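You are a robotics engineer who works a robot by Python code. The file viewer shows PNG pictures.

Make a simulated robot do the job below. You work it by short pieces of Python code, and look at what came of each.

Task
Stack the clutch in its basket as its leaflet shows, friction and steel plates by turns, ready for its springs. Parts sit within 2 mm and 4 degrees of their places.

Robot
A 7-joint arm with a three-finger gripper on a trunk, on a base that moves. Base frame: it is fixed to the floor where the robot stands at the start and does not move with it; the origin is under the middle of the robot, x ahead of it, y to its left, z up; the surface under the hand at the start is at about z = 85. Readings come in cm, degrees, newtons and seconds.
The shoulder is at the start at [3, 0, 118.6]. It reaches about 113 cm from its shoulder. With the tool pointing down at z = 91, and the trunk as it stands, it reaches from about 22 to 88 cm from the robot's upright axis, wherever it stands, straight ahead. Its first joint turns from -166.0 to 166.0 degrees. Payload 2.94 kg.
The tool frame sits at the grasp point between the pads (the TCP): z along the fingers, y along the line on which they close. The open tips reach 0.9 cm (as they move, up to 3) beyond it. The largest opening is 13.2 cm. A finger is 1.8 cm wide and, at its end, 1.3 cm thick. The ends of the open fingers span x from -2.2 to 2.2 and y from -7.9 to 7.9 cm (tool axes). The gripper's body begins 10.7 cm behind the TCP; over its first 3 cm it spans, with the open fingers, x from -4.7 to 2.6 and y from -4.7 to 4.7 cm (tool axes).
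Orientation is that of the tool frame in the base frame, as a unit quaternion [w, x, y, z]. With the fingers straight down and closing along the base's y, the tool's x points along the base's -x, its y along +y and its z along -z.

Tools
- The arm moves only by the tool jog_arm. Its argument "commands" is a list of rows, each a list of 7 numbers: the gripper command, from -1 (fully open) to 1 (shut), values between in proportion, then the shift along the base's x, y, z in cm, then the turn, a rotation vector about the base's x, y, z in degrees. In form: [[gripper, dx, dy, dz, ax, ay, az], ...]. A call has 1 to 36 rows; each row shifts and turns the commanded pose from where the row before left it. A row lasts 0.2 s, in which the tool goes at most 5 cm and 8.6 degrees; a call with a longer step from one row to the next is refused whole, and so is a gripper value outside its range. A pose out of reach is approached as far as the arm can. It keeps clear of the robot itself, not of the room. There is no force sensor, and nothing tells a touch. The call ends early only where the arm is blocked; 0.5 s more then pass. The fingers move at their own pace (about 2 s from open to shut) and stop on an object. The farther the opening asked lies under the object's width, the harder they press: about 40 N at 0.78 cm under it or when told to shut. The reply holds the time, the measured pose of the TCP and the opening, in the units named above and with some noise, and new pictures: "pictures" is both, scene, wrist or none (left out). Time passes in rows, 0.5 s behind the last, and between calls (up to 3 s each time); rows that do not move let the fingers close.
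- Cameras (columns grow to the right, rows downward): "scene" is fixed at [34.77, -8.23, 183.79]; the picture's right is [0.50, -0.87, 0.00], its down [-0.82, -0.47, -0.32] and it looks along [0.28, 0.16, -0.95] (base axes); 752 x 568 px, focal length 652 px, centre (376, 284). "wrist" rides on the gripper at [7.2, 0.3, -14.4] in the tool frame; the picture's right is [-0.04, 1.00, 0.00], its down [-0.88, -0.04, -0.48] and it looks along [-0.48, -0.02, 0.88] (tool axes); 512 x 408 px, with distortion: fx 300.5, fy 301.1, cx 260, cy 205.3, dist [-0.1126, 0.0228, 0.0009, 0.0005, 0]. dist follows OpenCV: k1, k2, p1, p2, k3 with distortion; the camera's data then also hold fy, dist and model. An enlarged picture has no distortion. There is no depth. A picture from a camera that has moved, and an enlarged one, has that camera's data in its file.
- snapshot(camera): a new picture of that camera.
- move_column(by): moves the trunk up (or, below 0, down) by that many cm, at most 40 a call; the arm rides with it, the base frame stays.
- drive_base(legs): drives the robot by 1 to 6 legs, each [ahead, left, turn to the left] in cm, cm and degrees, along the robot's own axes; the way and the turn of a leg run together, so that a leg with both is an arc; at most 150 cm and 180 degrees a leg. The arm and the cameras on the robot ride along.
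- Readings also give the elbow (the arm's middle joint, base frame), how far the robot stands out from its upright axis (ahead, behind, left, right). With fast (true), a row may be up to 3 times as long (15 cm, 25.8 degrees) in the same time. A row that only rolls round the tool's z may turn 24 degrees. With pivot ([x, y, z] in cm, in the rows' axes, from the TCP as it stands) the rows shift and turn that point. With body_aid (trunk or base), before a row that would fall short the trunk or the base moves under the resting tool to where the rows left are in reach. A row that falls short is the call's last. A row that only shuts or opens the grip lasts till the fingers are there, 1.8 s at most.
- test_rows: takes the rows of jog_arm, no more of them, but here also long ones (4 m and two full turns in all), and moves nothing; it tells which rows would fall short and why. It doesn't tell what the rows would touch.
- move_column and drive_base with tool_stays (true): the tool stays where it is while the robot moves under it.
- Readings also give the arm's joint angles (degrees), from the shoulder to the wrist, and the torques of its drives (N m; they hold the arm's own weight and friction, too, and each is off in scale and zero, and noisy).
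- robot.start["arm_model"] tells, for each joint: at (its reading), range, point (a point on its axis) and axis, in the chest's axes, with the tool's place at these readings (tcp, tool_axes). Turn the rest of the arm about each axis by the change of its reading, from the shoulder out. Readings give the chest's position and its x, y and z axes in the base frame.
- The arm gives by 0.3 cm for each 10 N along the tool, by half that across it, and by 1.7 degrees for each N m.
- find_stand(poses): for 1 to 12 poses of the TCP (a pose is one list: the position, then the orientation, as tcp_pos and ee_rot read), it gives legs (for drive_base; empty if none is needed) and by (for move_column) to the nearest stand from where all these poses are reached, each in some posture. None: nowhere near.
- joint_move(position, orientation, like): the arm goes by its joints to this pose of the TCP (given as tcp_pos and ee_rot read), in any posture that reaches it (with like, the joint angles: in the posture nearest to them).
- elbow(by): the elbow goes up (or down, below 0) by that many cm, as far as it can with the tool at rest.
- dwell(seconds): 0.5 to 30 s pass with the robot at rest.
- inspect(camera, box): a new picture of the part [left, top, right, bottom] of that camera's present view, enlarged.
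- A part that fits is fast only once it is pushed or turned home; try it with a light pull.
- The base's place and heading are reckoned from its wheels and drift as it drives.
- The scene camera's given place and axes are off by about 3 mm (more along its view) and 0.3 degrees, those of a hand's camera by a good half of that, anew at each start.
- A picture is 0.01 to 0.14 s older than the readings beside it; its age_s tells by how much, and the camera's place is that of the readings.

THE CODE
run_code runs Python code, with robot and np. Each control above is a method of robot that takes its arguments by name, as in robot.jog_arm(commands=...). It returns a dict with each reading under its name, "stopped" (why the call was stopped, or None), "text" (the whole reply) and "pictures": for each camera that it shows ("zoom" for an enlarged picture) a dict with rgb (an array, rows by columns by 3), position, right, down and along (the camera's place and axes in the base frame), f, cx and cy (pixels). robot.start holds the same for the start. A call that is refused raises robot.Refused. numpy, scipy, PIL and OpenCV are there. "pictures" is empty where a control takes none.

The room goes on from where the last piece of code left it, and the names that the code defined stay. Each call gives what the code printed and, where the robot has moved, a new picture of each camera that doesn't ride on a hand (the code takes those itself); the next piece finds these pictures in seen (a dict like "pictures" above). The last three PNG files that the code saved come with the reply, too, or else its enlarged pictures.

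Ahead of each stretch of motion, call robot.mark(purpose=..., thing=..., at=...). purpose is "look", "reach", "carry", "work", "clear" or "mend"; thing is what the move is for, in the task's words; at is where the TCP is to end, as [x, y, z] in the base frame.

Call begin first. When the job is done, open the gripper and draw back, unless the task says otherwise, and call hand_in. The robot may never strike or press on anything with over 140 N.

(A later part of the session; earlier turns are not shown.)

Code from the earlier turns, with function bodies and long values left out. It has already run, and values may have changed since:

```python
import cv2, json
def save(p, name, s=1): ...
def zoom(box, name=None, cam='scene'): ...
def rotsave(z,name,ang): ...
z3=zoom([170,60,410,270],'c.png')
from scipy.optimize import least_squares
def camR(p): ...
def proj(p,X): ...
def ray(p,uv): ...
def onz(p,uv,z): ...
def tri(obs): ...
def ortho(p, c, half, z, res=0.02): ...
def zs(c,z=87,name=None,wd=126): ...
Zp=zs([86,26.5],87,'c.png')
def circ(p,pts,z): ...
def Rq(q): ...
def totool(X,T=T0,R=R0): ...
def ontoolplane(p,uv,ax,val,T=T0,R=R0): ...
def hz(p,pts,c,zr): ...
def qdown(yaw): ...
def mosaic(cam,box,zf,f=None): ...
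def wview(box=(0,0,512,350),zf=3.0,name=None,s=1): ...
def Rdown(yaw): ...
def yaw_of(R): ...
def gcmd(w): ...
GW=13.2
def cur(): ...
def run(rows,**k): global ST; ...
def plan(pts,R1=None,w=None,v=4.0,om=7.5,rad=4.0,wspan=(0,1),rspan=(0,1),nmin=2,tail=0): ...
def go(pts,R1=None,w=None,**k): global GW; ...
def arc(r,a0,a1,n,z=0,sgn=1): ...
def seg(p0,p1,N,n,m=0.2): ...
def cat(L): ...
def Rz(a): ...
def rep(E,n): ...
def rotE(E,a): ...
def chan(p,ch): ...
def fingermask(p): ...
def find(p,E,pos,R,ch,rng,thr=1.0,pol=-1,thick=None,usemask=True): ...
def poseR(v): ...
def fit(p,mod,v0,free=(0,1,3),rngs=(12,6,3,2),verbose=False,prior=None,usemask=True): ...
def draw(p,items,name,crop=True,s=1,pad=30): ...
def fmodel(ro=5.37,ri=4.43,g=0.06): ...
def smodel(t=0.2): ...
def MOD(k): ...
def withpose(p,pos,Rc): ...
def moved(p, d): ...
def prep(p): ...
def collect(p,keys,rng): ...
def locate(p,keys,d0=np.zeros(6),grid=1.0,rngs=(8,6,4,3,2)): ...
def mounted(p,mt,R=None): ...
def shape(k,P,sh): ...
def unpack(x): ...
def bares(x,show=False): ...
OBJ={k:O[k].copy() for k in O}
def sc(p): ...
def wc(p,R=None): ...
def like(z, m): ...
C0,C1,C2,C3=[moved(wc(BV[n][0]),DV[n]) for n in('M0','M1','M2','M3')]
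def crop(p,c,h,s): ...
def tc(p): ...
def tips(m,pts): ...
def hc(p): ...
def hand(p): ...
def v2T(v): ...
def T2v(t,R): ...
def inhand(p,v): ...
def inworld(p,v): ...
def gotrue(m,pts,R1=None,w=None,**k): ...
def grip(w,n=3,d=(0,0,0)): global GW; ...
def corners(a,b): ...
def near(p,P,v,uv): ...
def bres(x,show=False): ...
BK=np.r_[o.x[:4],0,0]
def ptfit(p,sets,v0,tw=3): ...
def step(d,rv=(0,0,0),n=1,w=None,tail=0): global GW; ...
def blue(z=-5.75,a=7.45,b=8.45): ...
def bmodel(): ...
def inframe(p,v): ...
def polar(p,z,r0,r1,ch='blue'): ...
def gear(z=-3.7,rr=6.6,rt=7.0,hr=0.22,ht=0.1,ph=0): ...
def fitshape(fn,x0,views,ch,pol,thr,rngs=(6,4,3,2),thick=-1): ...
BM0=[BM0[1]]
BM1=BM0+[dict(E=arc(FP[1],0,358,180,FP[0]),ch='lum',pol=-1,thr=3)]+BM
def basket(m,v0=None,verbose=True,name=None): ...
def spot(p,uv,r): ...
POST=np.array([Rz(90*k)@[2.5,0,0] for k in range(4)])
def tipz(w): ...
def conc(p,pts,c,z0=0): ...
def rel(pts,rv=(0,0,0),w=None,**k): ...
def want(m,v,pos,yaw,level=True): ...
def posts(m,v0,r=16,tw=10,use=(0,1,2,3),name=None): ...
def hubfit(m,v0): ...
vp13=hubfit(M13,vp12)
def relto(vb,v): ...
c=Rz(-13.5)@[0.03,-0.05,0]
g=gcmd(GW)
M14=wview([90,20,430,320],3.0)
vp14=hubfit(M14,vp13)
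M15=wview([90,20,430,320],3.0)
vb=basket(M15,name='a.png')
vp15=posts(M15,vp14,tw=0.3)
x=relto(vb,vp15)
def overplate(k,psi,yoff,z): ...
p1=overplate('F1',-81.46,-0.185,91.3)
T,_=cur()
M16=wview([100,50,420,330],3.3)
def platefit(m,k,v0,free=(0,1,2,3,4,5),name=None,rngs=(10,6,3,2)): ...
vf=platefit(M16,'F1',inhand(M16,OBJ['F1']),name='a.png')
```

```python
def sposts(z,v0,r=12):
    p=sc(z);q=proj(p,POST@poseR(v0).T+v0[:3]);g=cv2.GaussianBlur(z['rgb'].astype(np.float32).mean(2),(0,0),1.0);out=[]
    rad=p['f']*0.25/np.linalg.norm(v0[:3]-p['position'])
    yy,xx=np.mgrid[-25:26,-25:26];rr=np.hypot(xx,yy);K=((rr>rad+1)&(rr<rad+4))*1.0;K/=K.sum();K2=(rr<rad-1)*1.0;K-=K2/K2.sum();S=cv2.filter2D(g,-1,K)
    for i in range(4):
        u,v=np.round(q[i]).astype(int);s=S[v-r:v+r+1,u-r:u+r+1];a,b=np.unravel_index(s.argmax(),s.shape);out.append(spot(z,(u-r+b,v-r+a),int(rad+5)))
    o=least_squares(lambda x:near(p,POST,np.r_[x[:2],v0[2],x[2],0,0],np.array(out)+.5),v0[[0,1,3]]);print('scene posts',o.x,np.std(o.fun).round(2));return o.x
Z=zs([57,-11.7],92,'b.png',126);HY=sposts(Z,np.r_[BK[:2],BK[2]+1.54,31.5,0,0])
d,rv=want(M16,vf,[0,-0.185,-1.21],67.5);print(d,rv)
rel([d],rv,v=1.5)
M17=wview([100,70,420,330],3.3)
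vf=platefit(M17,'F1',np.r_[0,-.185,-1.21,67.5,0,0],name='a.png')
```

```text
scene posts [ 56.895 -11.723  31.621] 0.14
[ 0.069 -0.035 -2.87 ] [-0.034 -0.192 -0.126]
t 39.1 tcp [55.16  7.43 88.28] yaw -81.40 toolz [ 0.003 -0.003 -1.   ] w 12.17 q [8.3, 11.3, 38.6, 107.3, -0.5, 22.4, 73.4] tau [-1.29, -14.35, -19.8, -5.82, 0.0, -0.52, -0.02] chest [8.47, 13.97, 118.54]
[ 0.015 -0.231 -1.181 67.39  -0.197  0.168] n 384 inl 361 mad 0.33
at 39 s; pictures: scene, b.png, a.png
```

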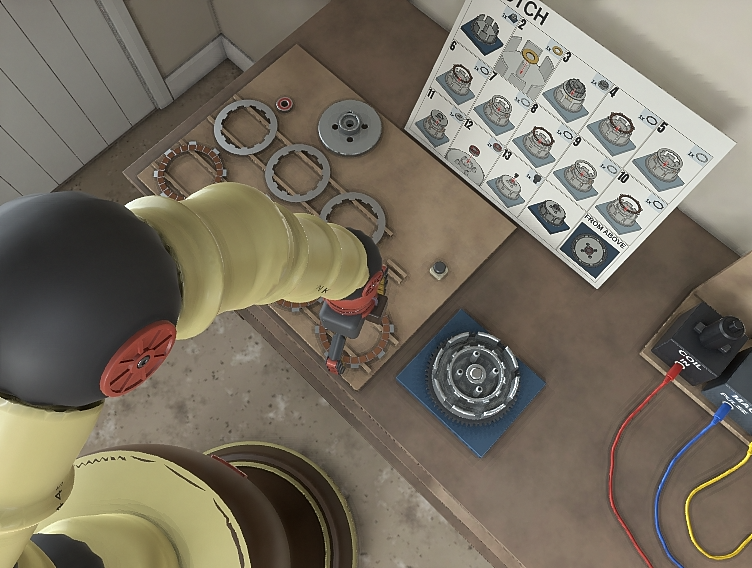

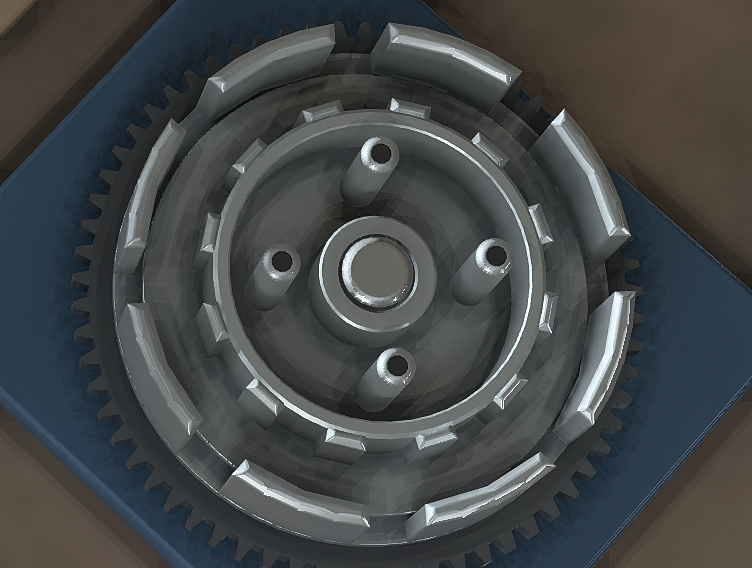

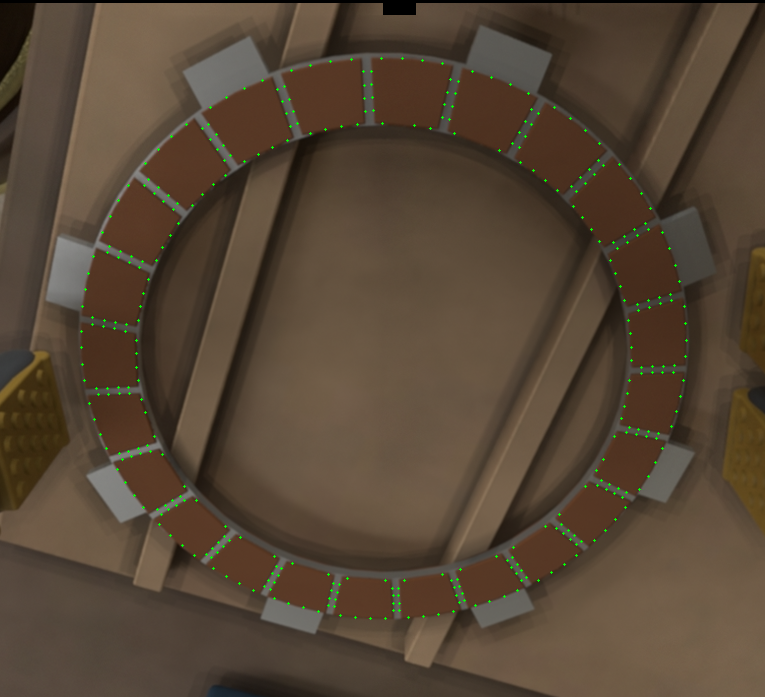

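```python
grip(10.75,4)
M18=wview([100,70,420,330],3.3,'b.png')
vf=platefit(M18,'F1',vf)
```

```text
t 40.7 tcp [55.2   7.4  88.33] yaw -81.40 toolz [ 0.002 -0.004 -1.   ] w 11.17 q [8.4, 11.3, 38.5, 107.2, -0.6, 22.6, 73.5] tau [-1.42, -13.73, -19.19, -5.56, 0.23, -0.27, -0.13] chest [8.47, 13.97, 118.54]
[-0.003 -0.214 -1.238 67.445 -0.137  0.181] n 373 inl 348 mad 0.33
at 41 s; pictures: scene, b.png
```

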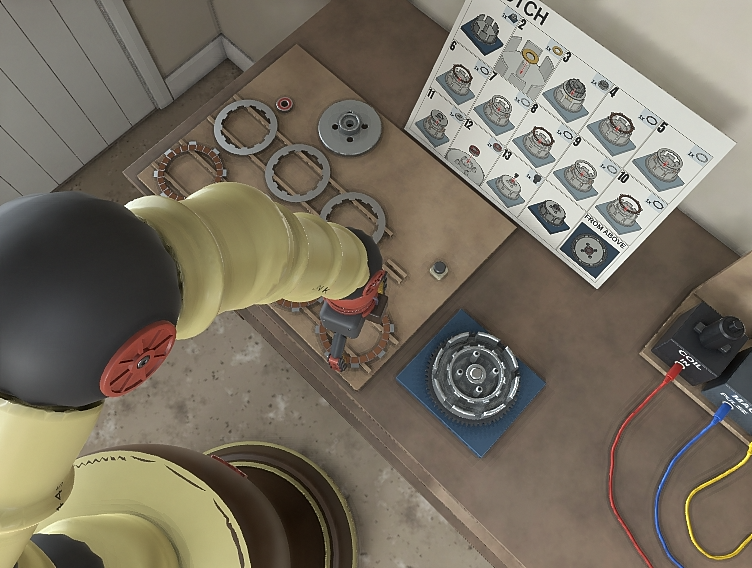

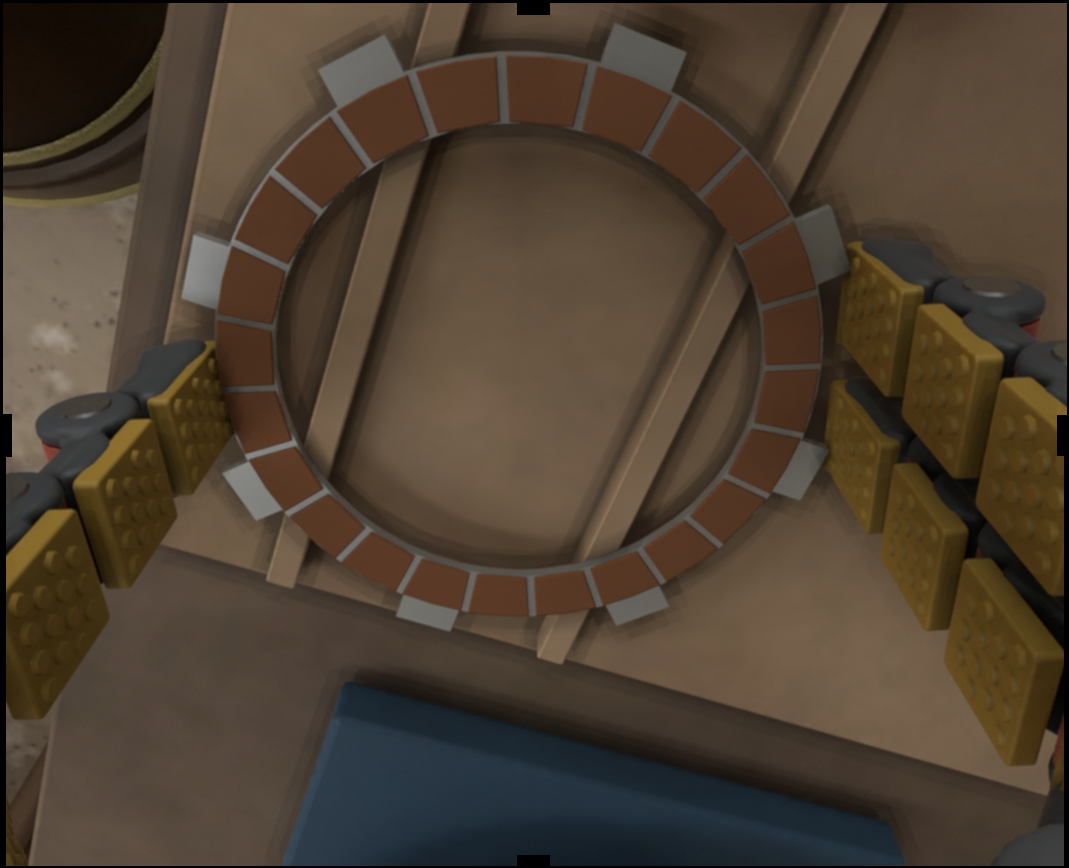

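```python
robot.mark(purpose='carry',thing='friction plate 1',at=[57.1,-11.7,94.5])
rel([[0,0,2.0]],v=1.2)
M19=wview([100,70,420,330],3.3)
vf=platefit(M19,'F1',vf,name='a.png')
```

```text
t 41.7 tcp [55.27  7.46 90.21] yaw -81.40 toolz [ 0.002 -0.007 -1.   ] w 11.17 q [8.3, 9.4, 37.4, 108.0, -0.6, 24.8, 73.5] tau [-1.23, -13.56, -20.22, -6.17, 0.12, -0.33, -0.07] chest [8.46, 13.97, 118.54]
[-0.003 -0.214 -1.238 67.457 -0.119  0.184] n 373 inl 350 mad 0.35
at 42 s; pictures: scene, a.png
```

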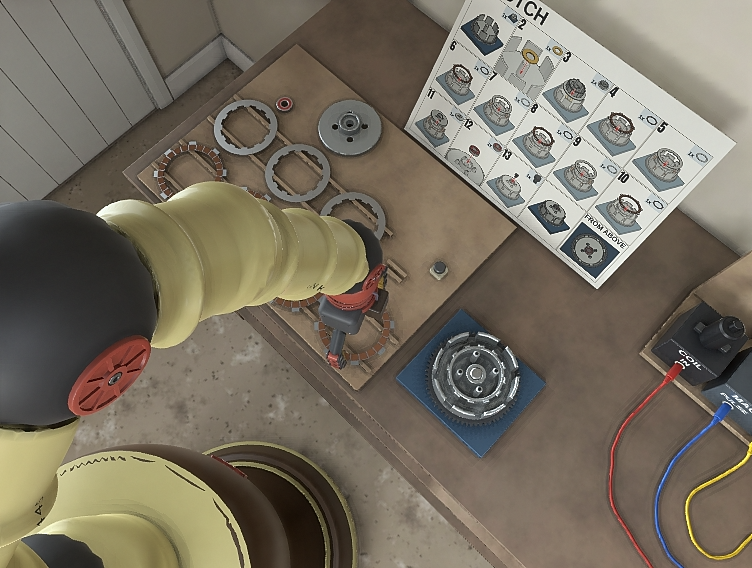

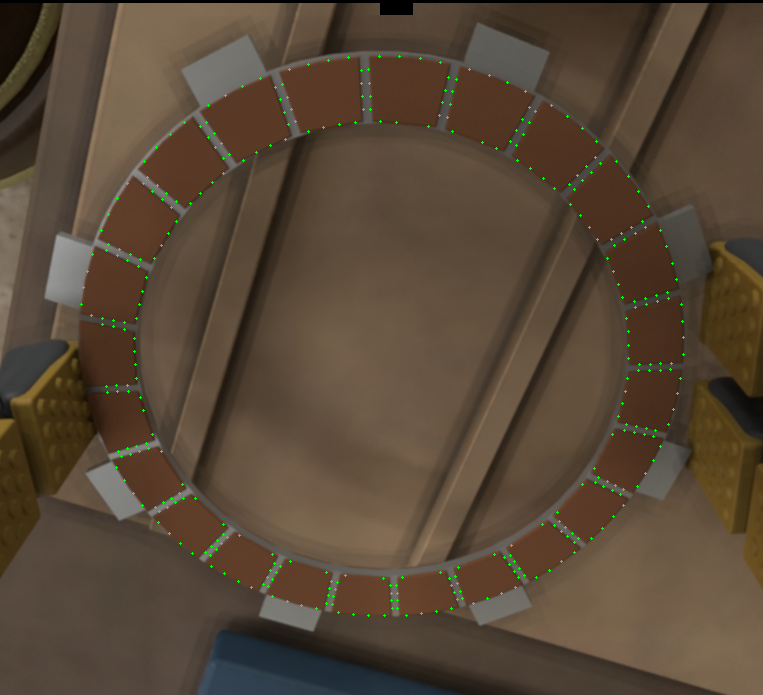

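```python
BW=np.array([56.9,-11.73])
def overbasket(v,yaw,z):
    psi=yaw-v[3];c=BW+[0.06,0.02]-(Rz(psi)@[v[0],v[1],0])[:2];return np.array([c[0],c[1],z]),psi
pb,psi=overbasket(vf,-13.52,95.0);T,_=cur()
go([[T[0],T[1],97.3],[pb[0],pb[1],97.3],pb],Rdown(psi),v=3.2,rad=3)
def look(k,v0,hubyaw=45.1,name='a.png'):
    m=wview([80,20,440,330],3.0)
    vb=basket(m);vf=platefit(m,k,v0,rngs=(3,3,2,2))
    t,R=v2T(vb);vp=posts(m,T2v(t+R@[0,0,1.54],R@Rz(hubyaw)),tw=10,r=8)
    x=relto(vb,vf);h=relto(vb,vp);print('basket world',inworld(m,vb));print('plate in basket',x);print('hub in basket',h)
    H=hc(m);draw(H,[(BM1[2]['E'][0],vb,(0,255,0)),(BM0[0]['E'][0],vb,(0,255,0)),(MOD(k)[0]['E'][0],vf,(0,255,255)),(POST,vp,(255,0,0))],name,s=1.4,crop=False)
    return m,vb,vf,vp
M20,vb,vf,vp=look('F1',vf)
G=zs([57,-11.7],92,'b.png',126)
```

```text
t 45.0 tcp [ 57.01 -11.69  95.05] yaw -81.40 toolz [ 0.002 -0.001 -1.   ] w 11.17 q [29.3, 14.2, 31.4, 98.0, 0.4, 36.2, 51.7] tau [-1.8, -16.24, -22.21, -8.21, 0.23, -0.21, -0.09] chest [8.47, 13.83, 118.55]
[ 0.051 -0.204 -2.666 67.843 -0.271  0.088] n 211 inl 157 mad 0.38
[-0.001 -0.213 -1.239 67.455 -0.112  0.211] n 373 inl 355 mad 0.34
posts [  0.06   -0.225  -1.21  112.91   -0.269   0.08 ] err 0.18
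basket world [ 56.892 -11.841  92.471 -13.45    0.157   0.171]
plate in basket [-0.035  0.044  1.427 -0.387  0.174 -0.101]
hub in basket [-0.023 -0.017  1.456 45.067 -0.006 -0.004]
at 45 s; pictures: scene, a.png, b.png
```

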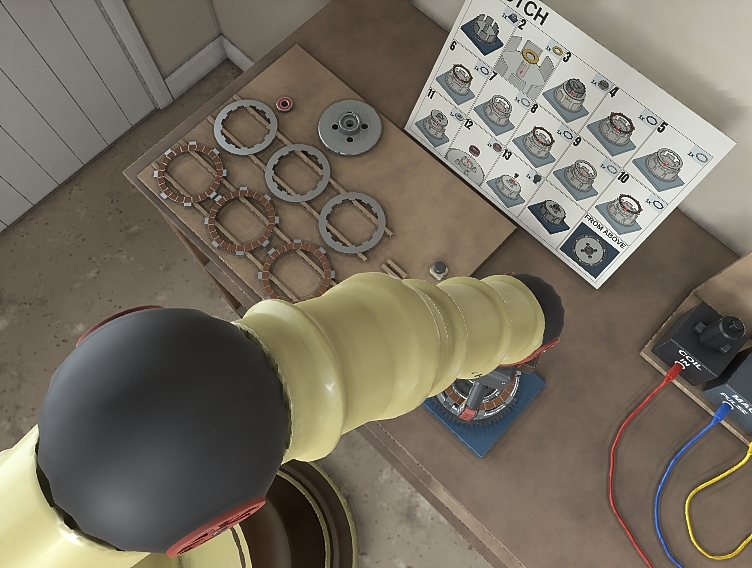

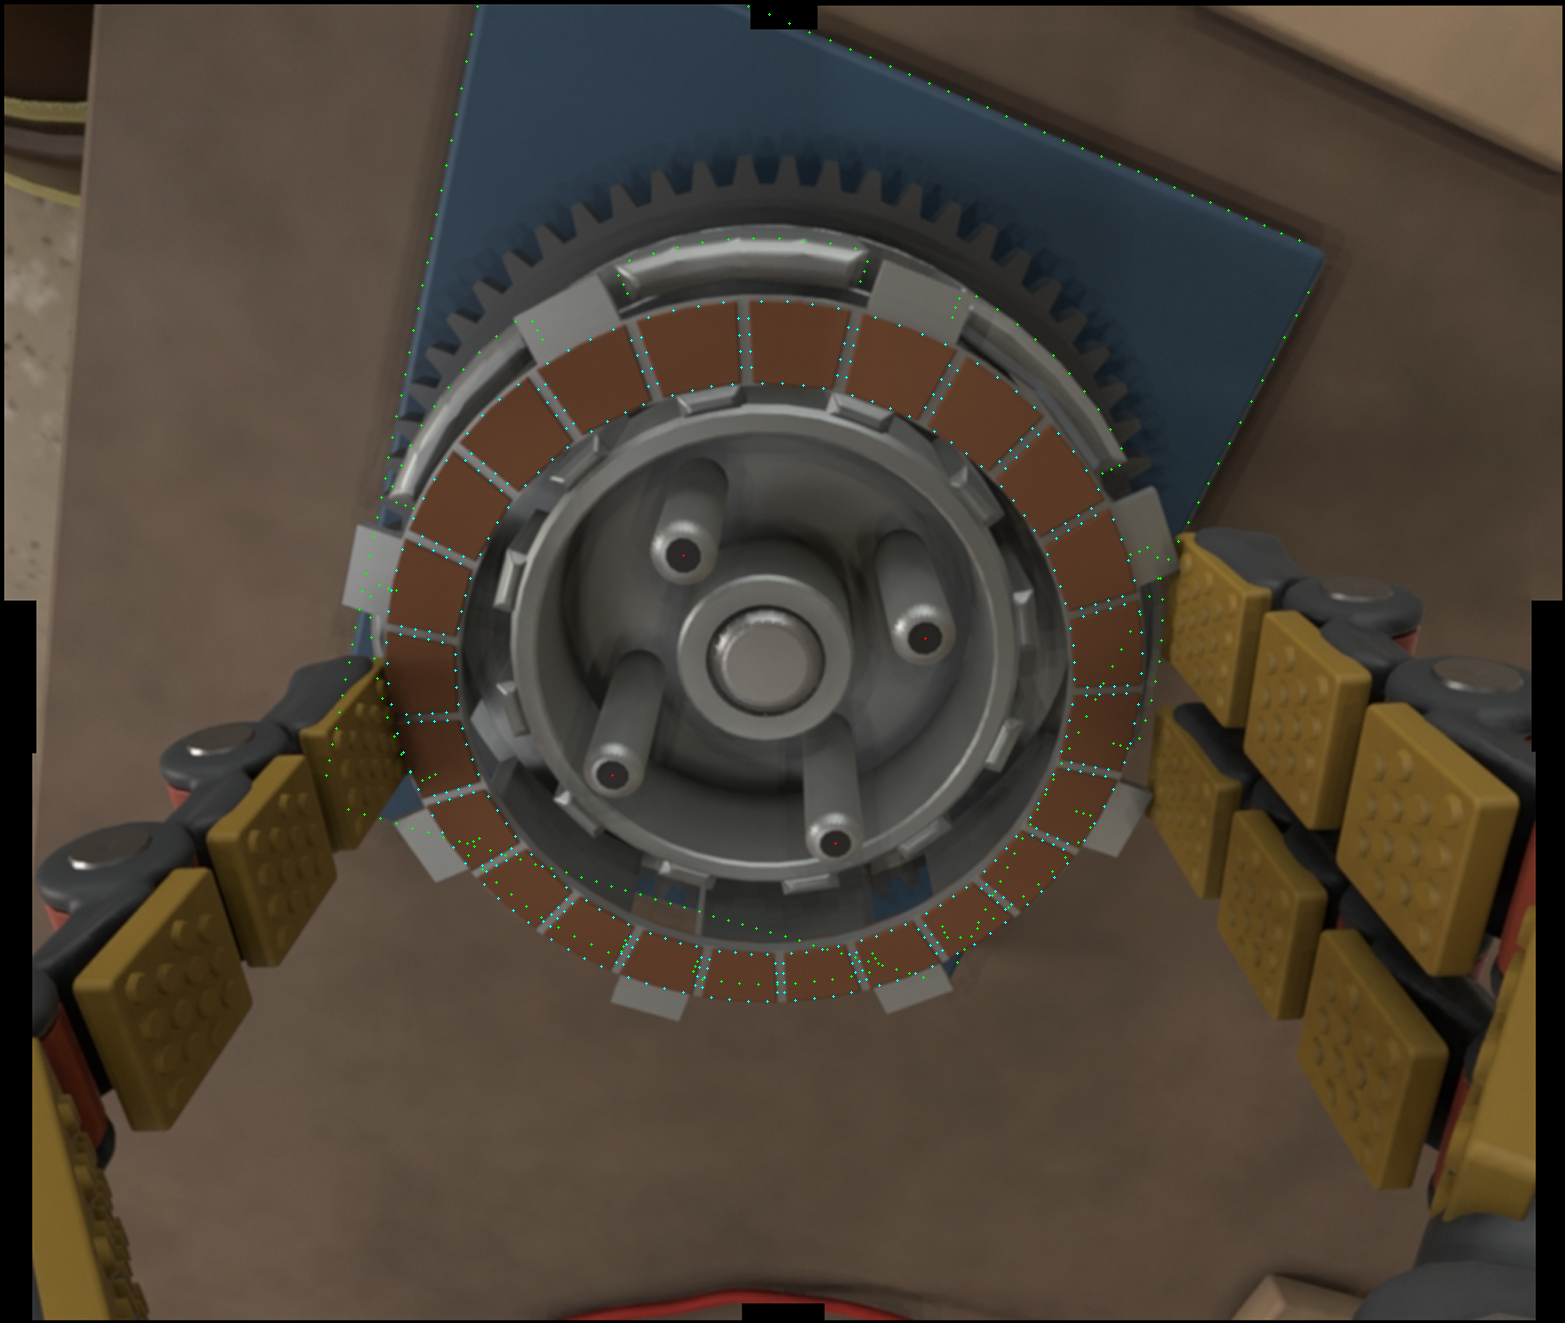

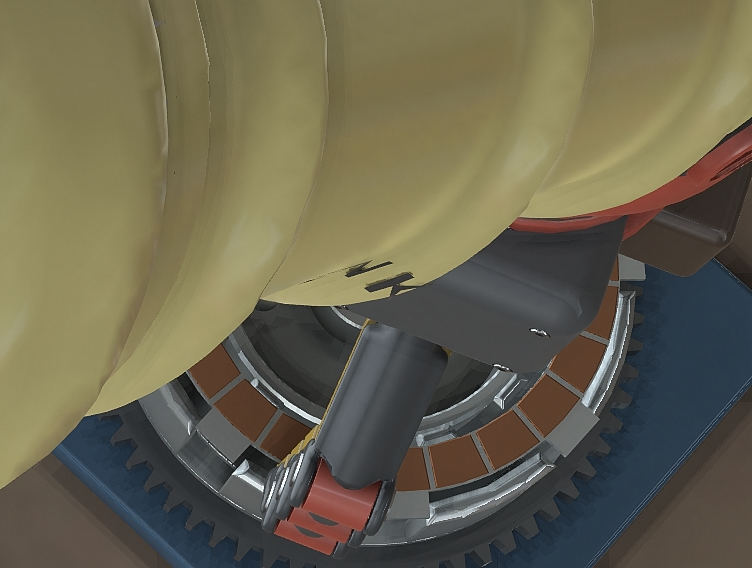

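```python
c=Rz(-13.5)@[0.02,-0.05,0]
step([c[0],c[1],-0.68],[0,0,0.4],n=2)
M21,vb,vf,vp=look('F1',vf)
```

```text
t 45.6 tcp [ 57.21 -11.85  94.4 ] yaw -80.92 toolz [ 0.001  0.004 -1.   ] w 11.17 q [29.4, 14.8, 31.7, 97.7, 0.5, 35.6, 51.1] tau [-1.92, -17.33, -21.62, -7.65, 0.04, -0.48, -0.02] chest [8.5, 13.81, 118.54]
[-0.041 -0.238 -2.021 67.339 -0.206  0.032] n 253 inl 199 mad 0.36
[-0.001 -0.213 -1.239 67.466 -0.085  0.246] n 373 inl 361 mad 0.32
posts [ -0.036  -0.262  -0.545 112.405  -0.203   0.027] err 0.14
basket world [ 56.83  -11.811  92.354 -13.538   0.285   0.187]
plate in basket [ 0.036 -0.028  0.782  0.127  0.244 -0.029]
hub in basket [-0.026 -0.015  1.475 45.066 -0.004 -0.005]
at 46 s; pictures: scene, a.png
```

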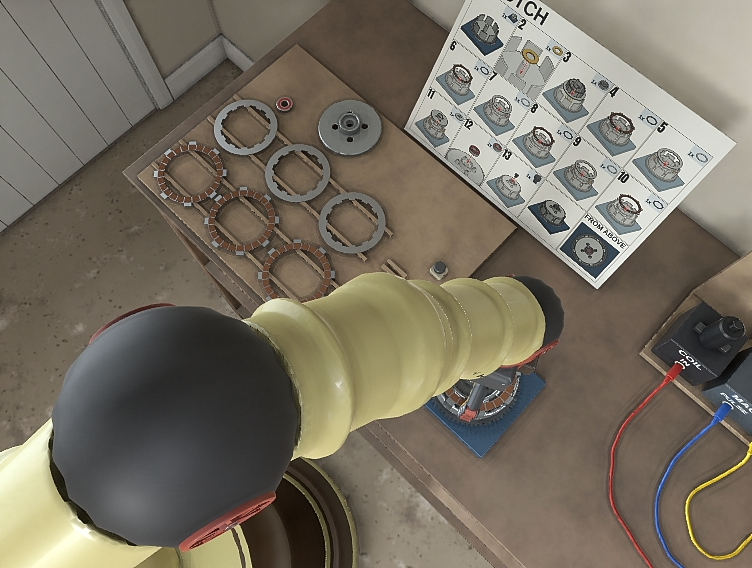

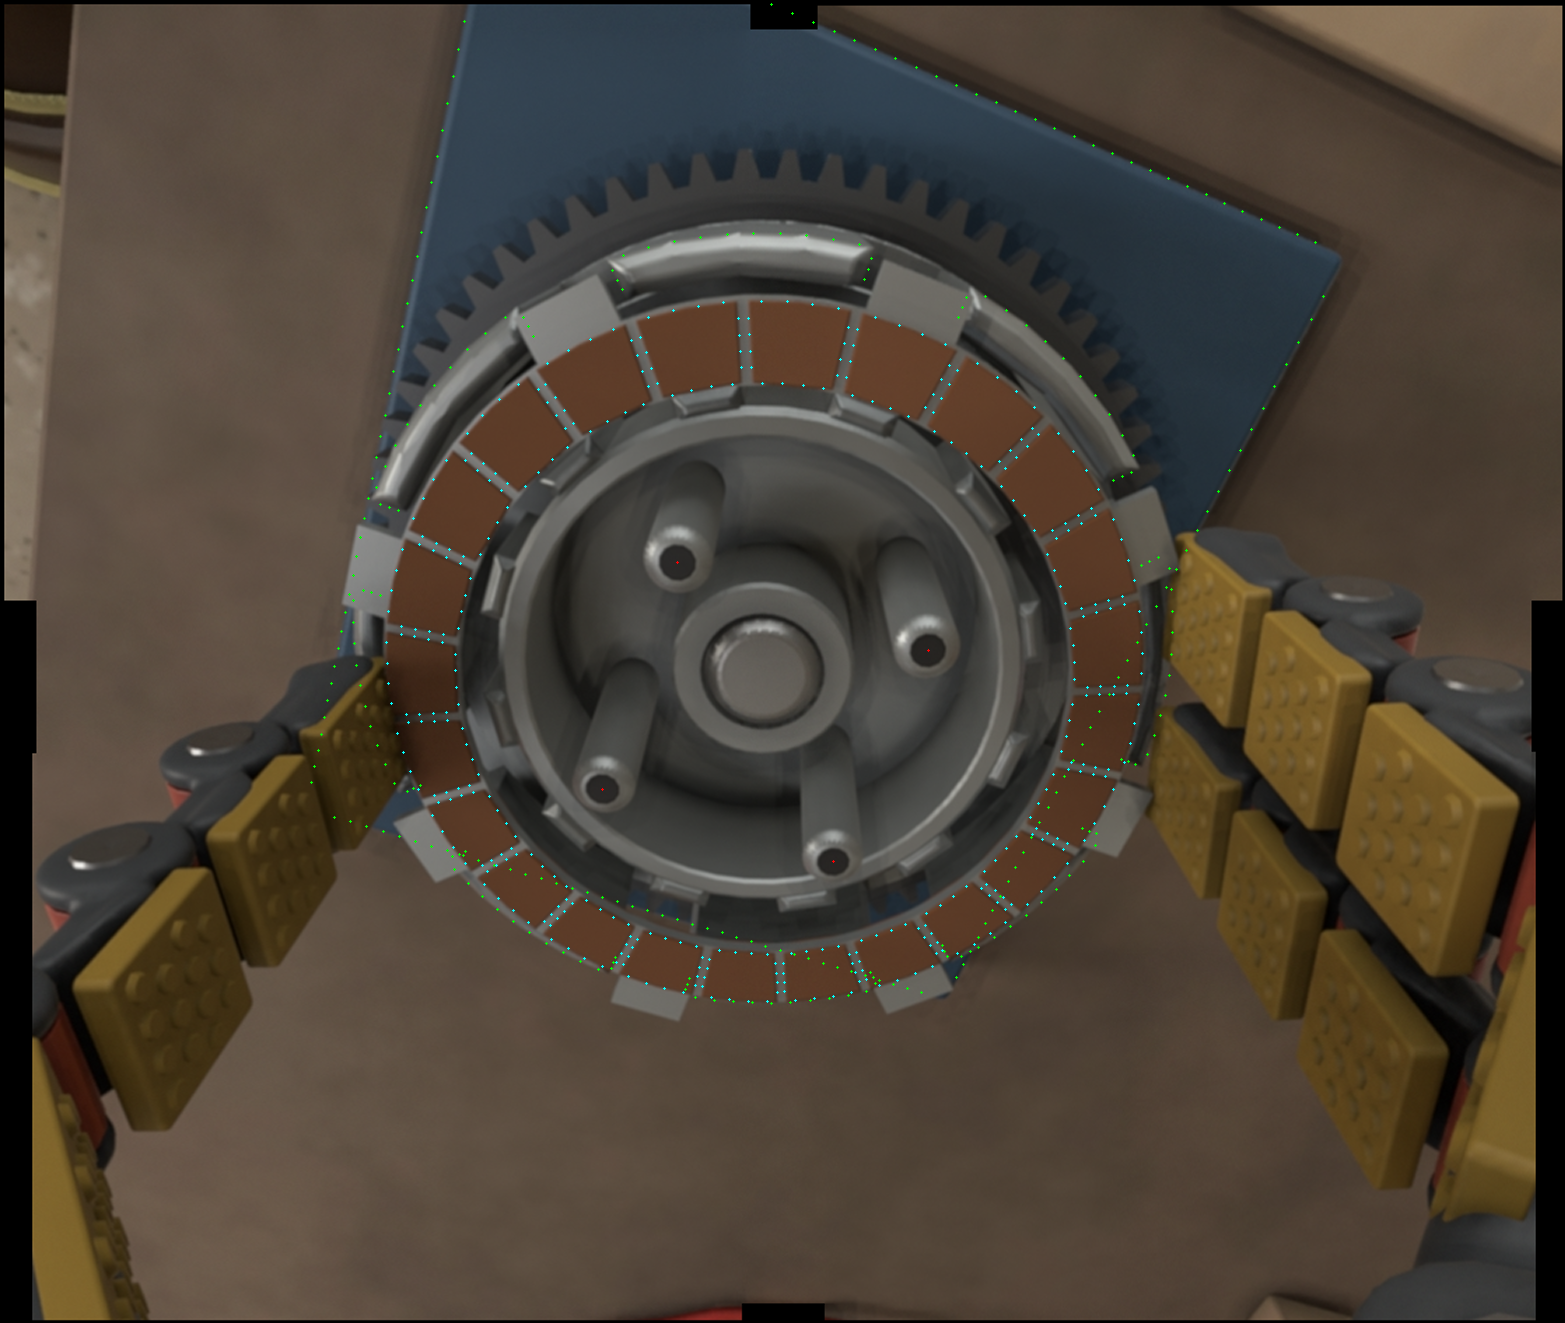

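```python
robot.mark(purpose='clear',thing='friction plate 1',at=list(map(float,cur()[0])))
grip(11.8,3)
def after(k,ztop,yaw=0,name='a.png'):
    m=wview([100,40,420,320],3.3);vb=basket(m);H=hc(m);t,R=v2T(vb)
    v0=T2v(t+R@[0,0,ztop],R@Rz(yaw));v,E=fit(H,MOD(k),v0,free=(0,1,2,3,4,5),rngs=(5,3,2,2),verbose=True,prior=np.r_[0,0,0,0,1,1])
    if v is not None: print('in basket',relto(vb,v));draw(H,[(E[0],v,(0,255,255))],name,s=1.4,crop=False)
    else: save(m,name,1.4)
    vp=posts(m,T2v(t+R@[0,0,1.5],R@Rz(45.1)),tw=10,r=10);print('hub in basket',relto(vb,vp))
    return m
M22=after('F1',-2.16)
```

```text
t 46.8 tcp [ 57.17 -11.82  94.37] yaw -80.92 toolz [-0.     0.006 -1.   ] w 11.79 q [29.4, 15.7, 30.2, 98.7, 0.5, 35.3, 51.0] tau [-1.85, -16.07, -21.91, -8.17, 0.11, -0.3, -0.07] chest [8.48, 13.82, 118.54]
[ 0.    -0.205 -2.002 67.264 -0.122  0.085] n 263 inl 226 mad 0.39
[-0.059 -0.211 -4.175 67.128 -0.088 -0.48 ] n 254 inl 244 mad 0.38
in basket [-0.023  0.051 -2.173 -0.136 -0.508 -0.249]
posts [ -0.     -0.223  -0.514 112.4    -0.12    0.076] err 0.18
hub in basket [-0.02  -0.006  1.488 45.137 -0.008 -0.005]
at 47 s; pictures: scene, a.png
```

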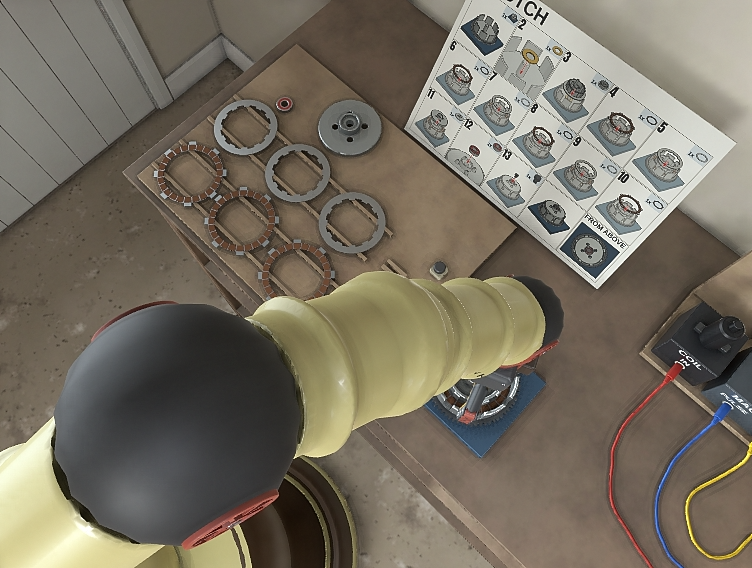

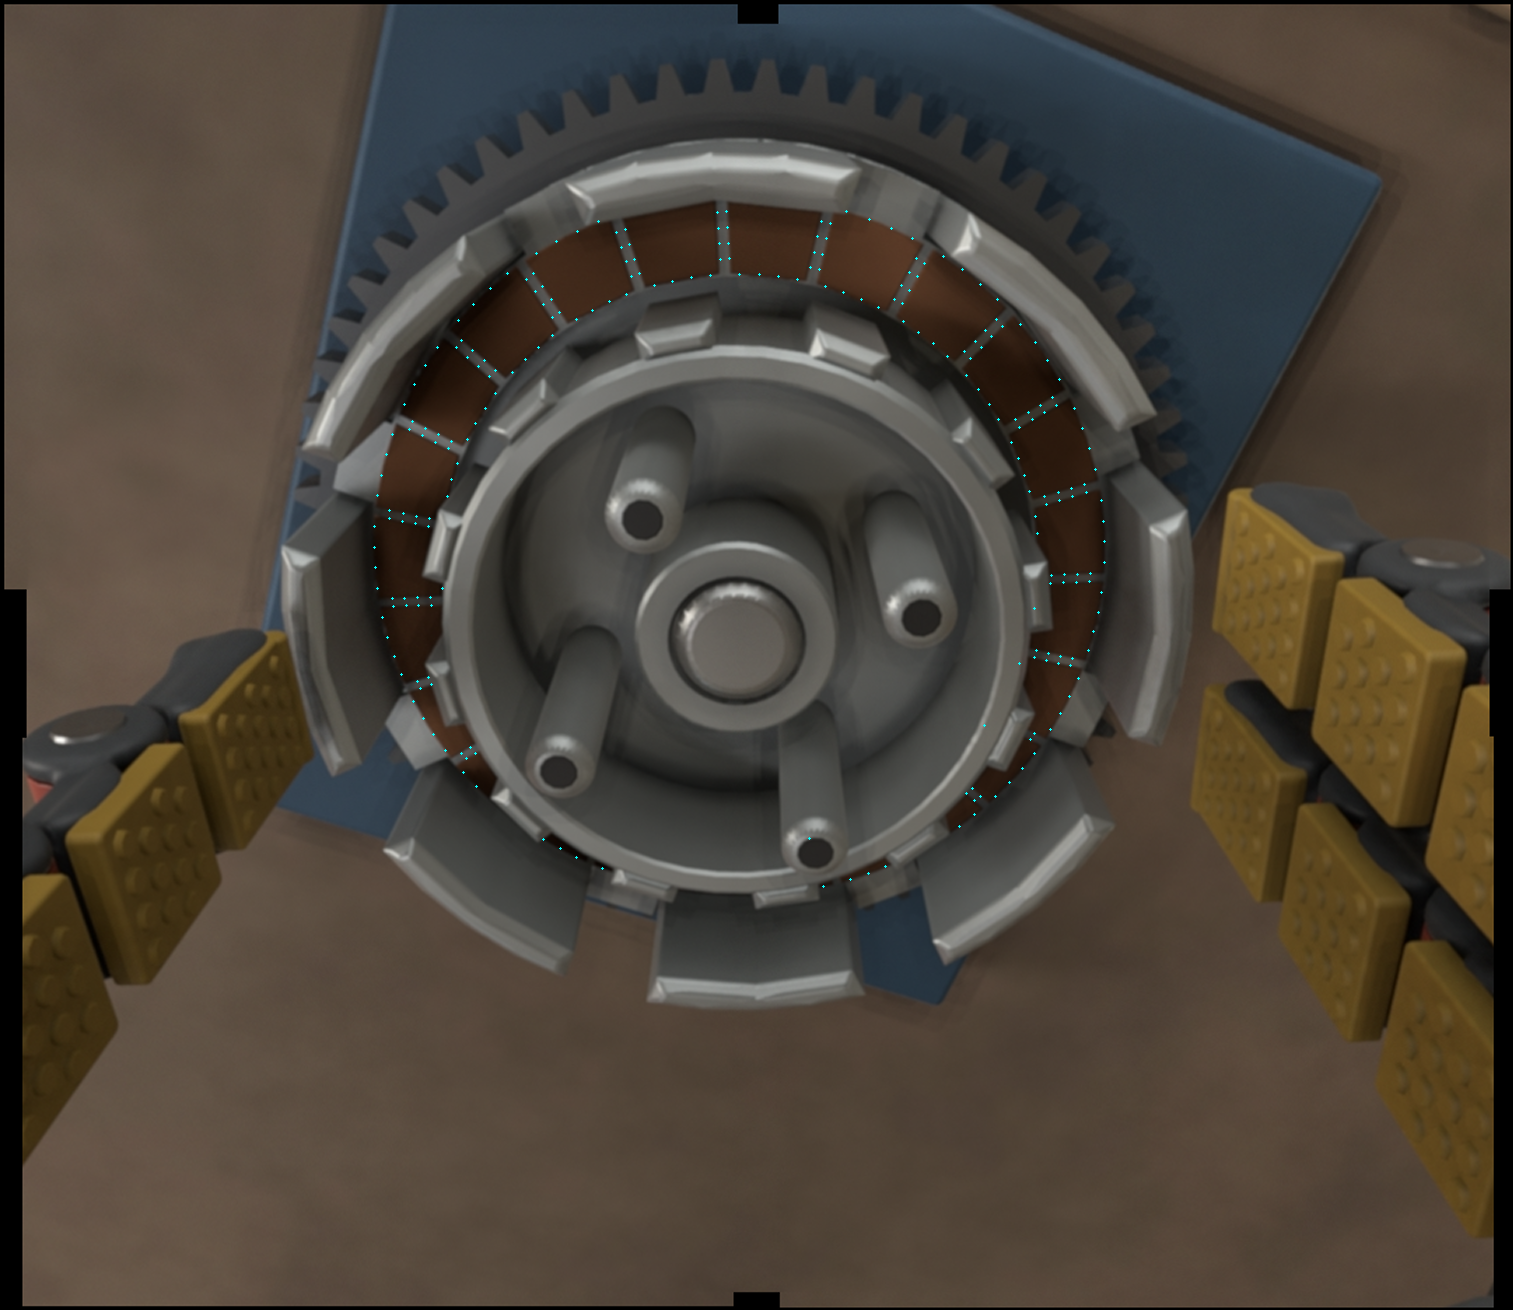

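```python
from scipy.spatial import cKDTree
def outline(k):
    v=OBJ[k];P=arc(5.4,0,359,360)[0]
    if k[0]=='F': P=np.r_[P,rep(cat([seg([6,-.6,0],[6,.6,0],[1,0,0],13,0),seg([5.3,.6,0],[6,.6,0],[1,0,0],8,0),seg([5.3,-.6,0],[6,-.6,0],[1,0,0],8,0)]),8)[0]]
    return (P@poseR(v).T+v[:3])[:,:2]
def rails(k):
    return np.concatenate([(np.c_[np.full(200,a),np.linspace(-7,9,200),np.zeros(200)]@Rz(-14).T+OBJ[k][:3])[:,:2] for a in(-3.4,-2.5,2.5,3.4)])
PPC=circ(sc(Zp),[[188,302],[565,302],[376,138],[376,466]],86.8)[0];BEC=tri([(sc(z3),[361,118]),(C1,[996,629]),(C2,[1453,357])]);print(PPC,BEC)
def room(k,psi,w,others,yoff=0):
    F=np.array([[x,s*y,0] for s,xs in((-1,np.linspace(-.9,.9,10)),(1,np.linspace(-2.2,2.2,23))) for x in xs for y in np.linspace(w/2,w/2+1.3,8)])
    F=((F-[0,yoff,0])@Rz(psi).T+OBJ[k][:3])[:,:2]
    obs={o:outline(o) for o in others};obs['rails']=rails(k);obs['pp']=arc(5.4,0,359,360)[0][:,:2]+PPC;obs['be']=arc(1.3,0,359,90)[0][:,:2]+BEC[0][:2]
    d={o:cKDTree(P).query(F)[0].min() for o,P in obs.items()};o=min(d,key=d.get);return o,round(d[o],2)
for k,oth in(('S1',['F2','F3','S2']),('S2',['F3','F4','S3']),('S3',['F4'])):
    print(k,[(psi,)+room(k,psi,11.8,oth) for psi in(-90,-85,-81,-77,-73,-69)])
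for k,oth in(('F2',['F3','S2']),('F3',['F4','S3']),('F4',[])): print(k,room(k,-81.46,12.1,oth,-.185))
```

```text
[85.121 26.212] (array([83.511, 38.506, 86.597]), [array([0.1, 0.7]), array([0.2, 0.7]), array([ 0.2, -0.3])])
S1 [(-90, 'F2', np.float64(0.03)), (-85, 'F2', np.float64(0.19)), (-81, 'F2', np.float64(0.44)), (-77, 'F2', np.float64(0.76)), (-73, 'rails', np.float64(0.52)), (-69, 'rails', np.float64(0.17))]
S2 [(-90, 'F3', np.float64(0.01)), (-85, 'pp', np.float64(0.01)), (-81, 'pp', np.float64(0.05)), (-77, 'pp', np.float64(0.07)), (-73, 'pp', np.float64(0.04)), (-69, 'rails', np.float64(0.17))]
S3 [(-90, 'be', np.float64(0.01)), (-85, 'F4', np.float64(0.1)), (-81, 'F4', np.float64(0.36)), (-77, 'F4', np.float64(0.68)), (-73, 'rails', np.float64(0.52)), (-69, 'rails', np.float64(0.17))]
F2 ('rails', np.float64(1.52))
F3 ('rails', np.float64(1.52))
F4 ('rails', np.float64(1.52))
at 47 s; pictures: none, as the robot has not moved
```

```python
print([(psi,room('S2',psi,11.5,['F3','F4','S3'])) for psi in range(-180,180,2) if room('S2',psi,11.5,['F3','F4','S3'])[1]>0.2])
p1=overplate('S1',-76,0,91.2)
robot.mark(purpose='reach',thing='steel plate 1',at=[p1[0],p1[1],88.3])
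T,_=cur()
go([[T[0],T[1],97.6],[p1[0]-1,p1[1]-3,96],p1],Rdown(-76),rad=3)
M23=wview([100,50,420,330],3.3)
vf=platefit(M23,'S1',inhand(M23,OBJ['S1']),name='a.png');print(inworld(M23,vf),OBJ['S1'])
Z=zs([57,-11.7],92,'b.png',126);HY=sposts(Z,np.r_[BK[:2],BK[2]+1.54,31.5,0,0])
```

```text
[(-14, ('S3', np.float64(0.28))), (166, ('S3', np.float64(0.28)))]
t 50.3 tcp [70.06 16.87 91.2 ] yaw -76.03 toolz [ 0.003 -0.002 -1.   ] w 11.79 q [-2.9, 25.0, 29.0, 88.6, -0.3, 37.1, 79.1] tau [-2.25, -19.28, -22.92, -7.92, 0.0, -0.4, 0.05] chest [8.74, 14.03, 118.63]
[ 0.145  0.029 -4.274 76.998 -0.022  0.224] n 264 inl 260 mad 0.17
[70.069 16.676 86.951  1.082 -0.045  0.001] [70.023 16.807 86.935  1.043  0.001  0.041]
scene posts [ 56.896 -11.724  31.635] 0.11
at 50 s; pictures: scene, a.png, b.png
```

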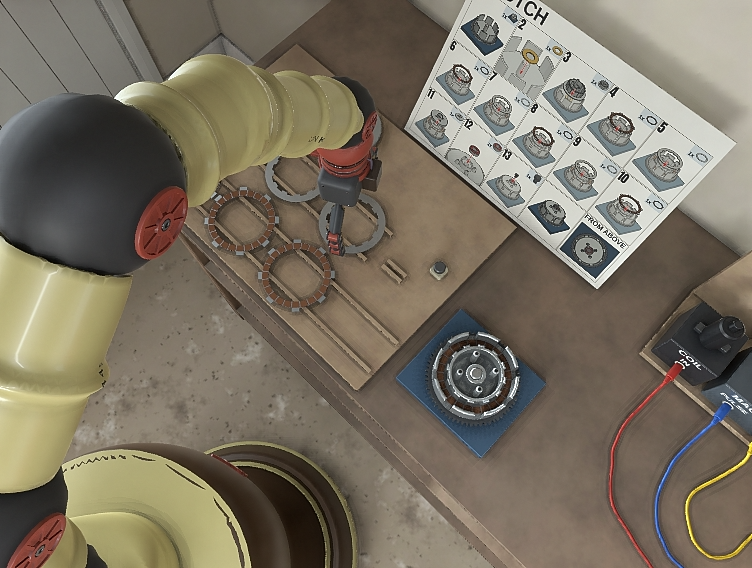

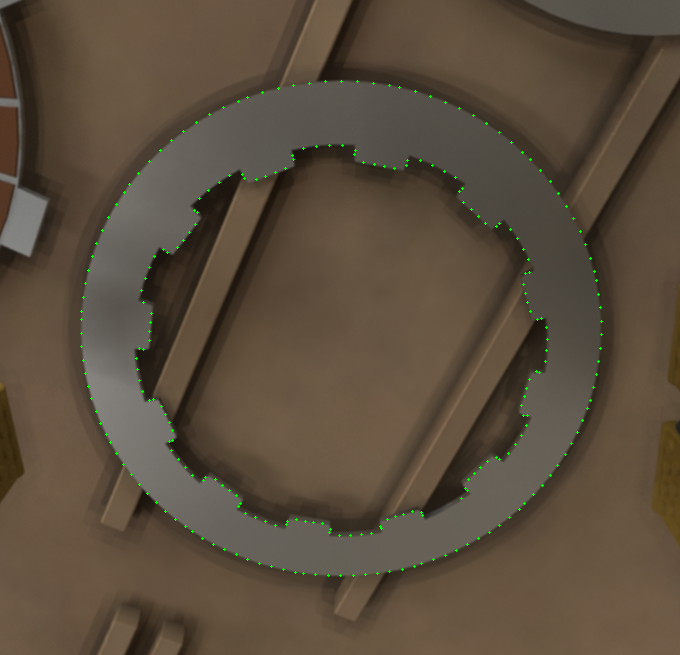

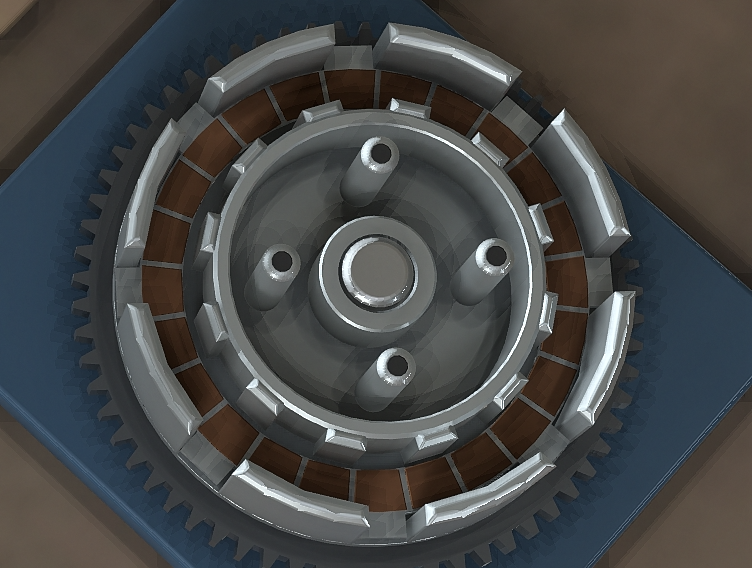

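```python
d,rv=want(M23,vf,[0,-0.01,-1.35],77);print(d,rv)
rel([d],rv,v=1.5)
M24=wview([100,70,420,330],3.3)
vf=platefit(M24,'S1',np.r_[0,0,-1.35,77,0,0],name='a.png')
```

```text
[ 0.079 -0.149 -2.923] [ 0.212  0.076 -0.002]
t 51.4 tcp [70.1  16.75 88.38] yaw -76.03 toolz [ 0.    -0.003 -1.   ] w 11.79 q [-2.8, 27.4, 30.1, 87.6, -0.3, 34.7, 79.0] tau [-1.82, -20.06, -23.09, -7.42, 0.09, -0.54, -0.07] chest [8.76, 14.04, 118.63]
[-0.009  0.054 -1.364 77.045  0.09   0.187] n 264 inl 263 mad 0.24
at 51 s; pictures: scene, a.png
```

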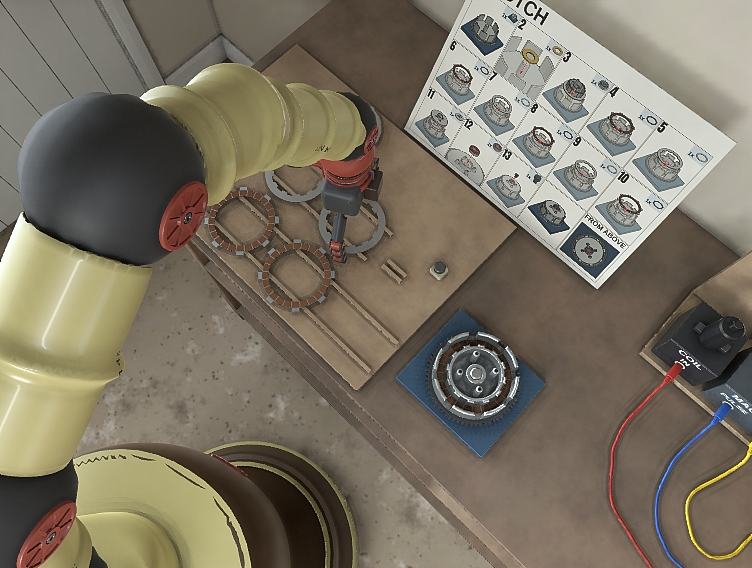

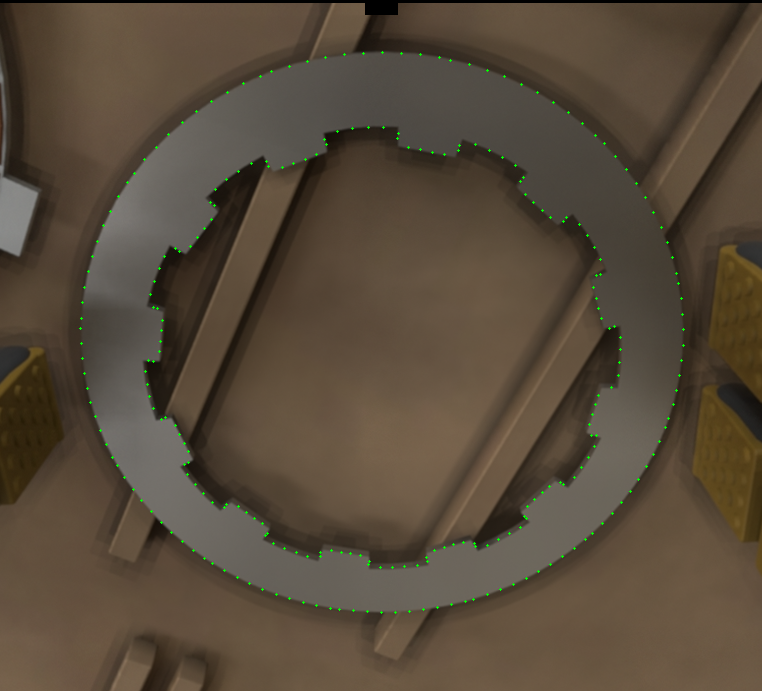

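```python
r=grip(10.35,4)
if 10.6<r['gripper_width']<10.95:
    robot.mark(purpose='carry',thing='steel plate 1',at=[57.0,-11.7,94.5])
    rel([[0,0,2.0]],v=1.2)
M25=wview([100,70,420,330],3.3)
vf=platefit(M25,'S1',vf,name='a.png')
```

```text
t 52.9 tcp [70.09 16.73 88.38] yaw -75.94 toolz [-0.002 -0.006 -1.   ] w 10.76 q [-2.8, 27.4, 30.0, 87.5, -0.5, 34.9, 79.2] tau [-1.57, -20.08, -23.45, -7.96, 0.06, -0.37, 0.0] chest [8.76, 14.04, 118.62]
t 53.8 tcp [70.01 16.65 90.35] yaw -75.94 toolz [-0.002 -0.006 -1.   ] w 10.76 q [-2.8, 25.8, 29.3, 88.2, -0.5, 36.5, 79.1] tau [-2.09, -19.45, -23.6, -8.3, 0.03, -0.33, 0.02] chest [8.72, 14.03, 118.63]
[-0.058 -0.025 -1.369 77.023  0.142  0.168] n 240 inl 232 mad 0.34
at 54 s; pictures: scene, a.png
```

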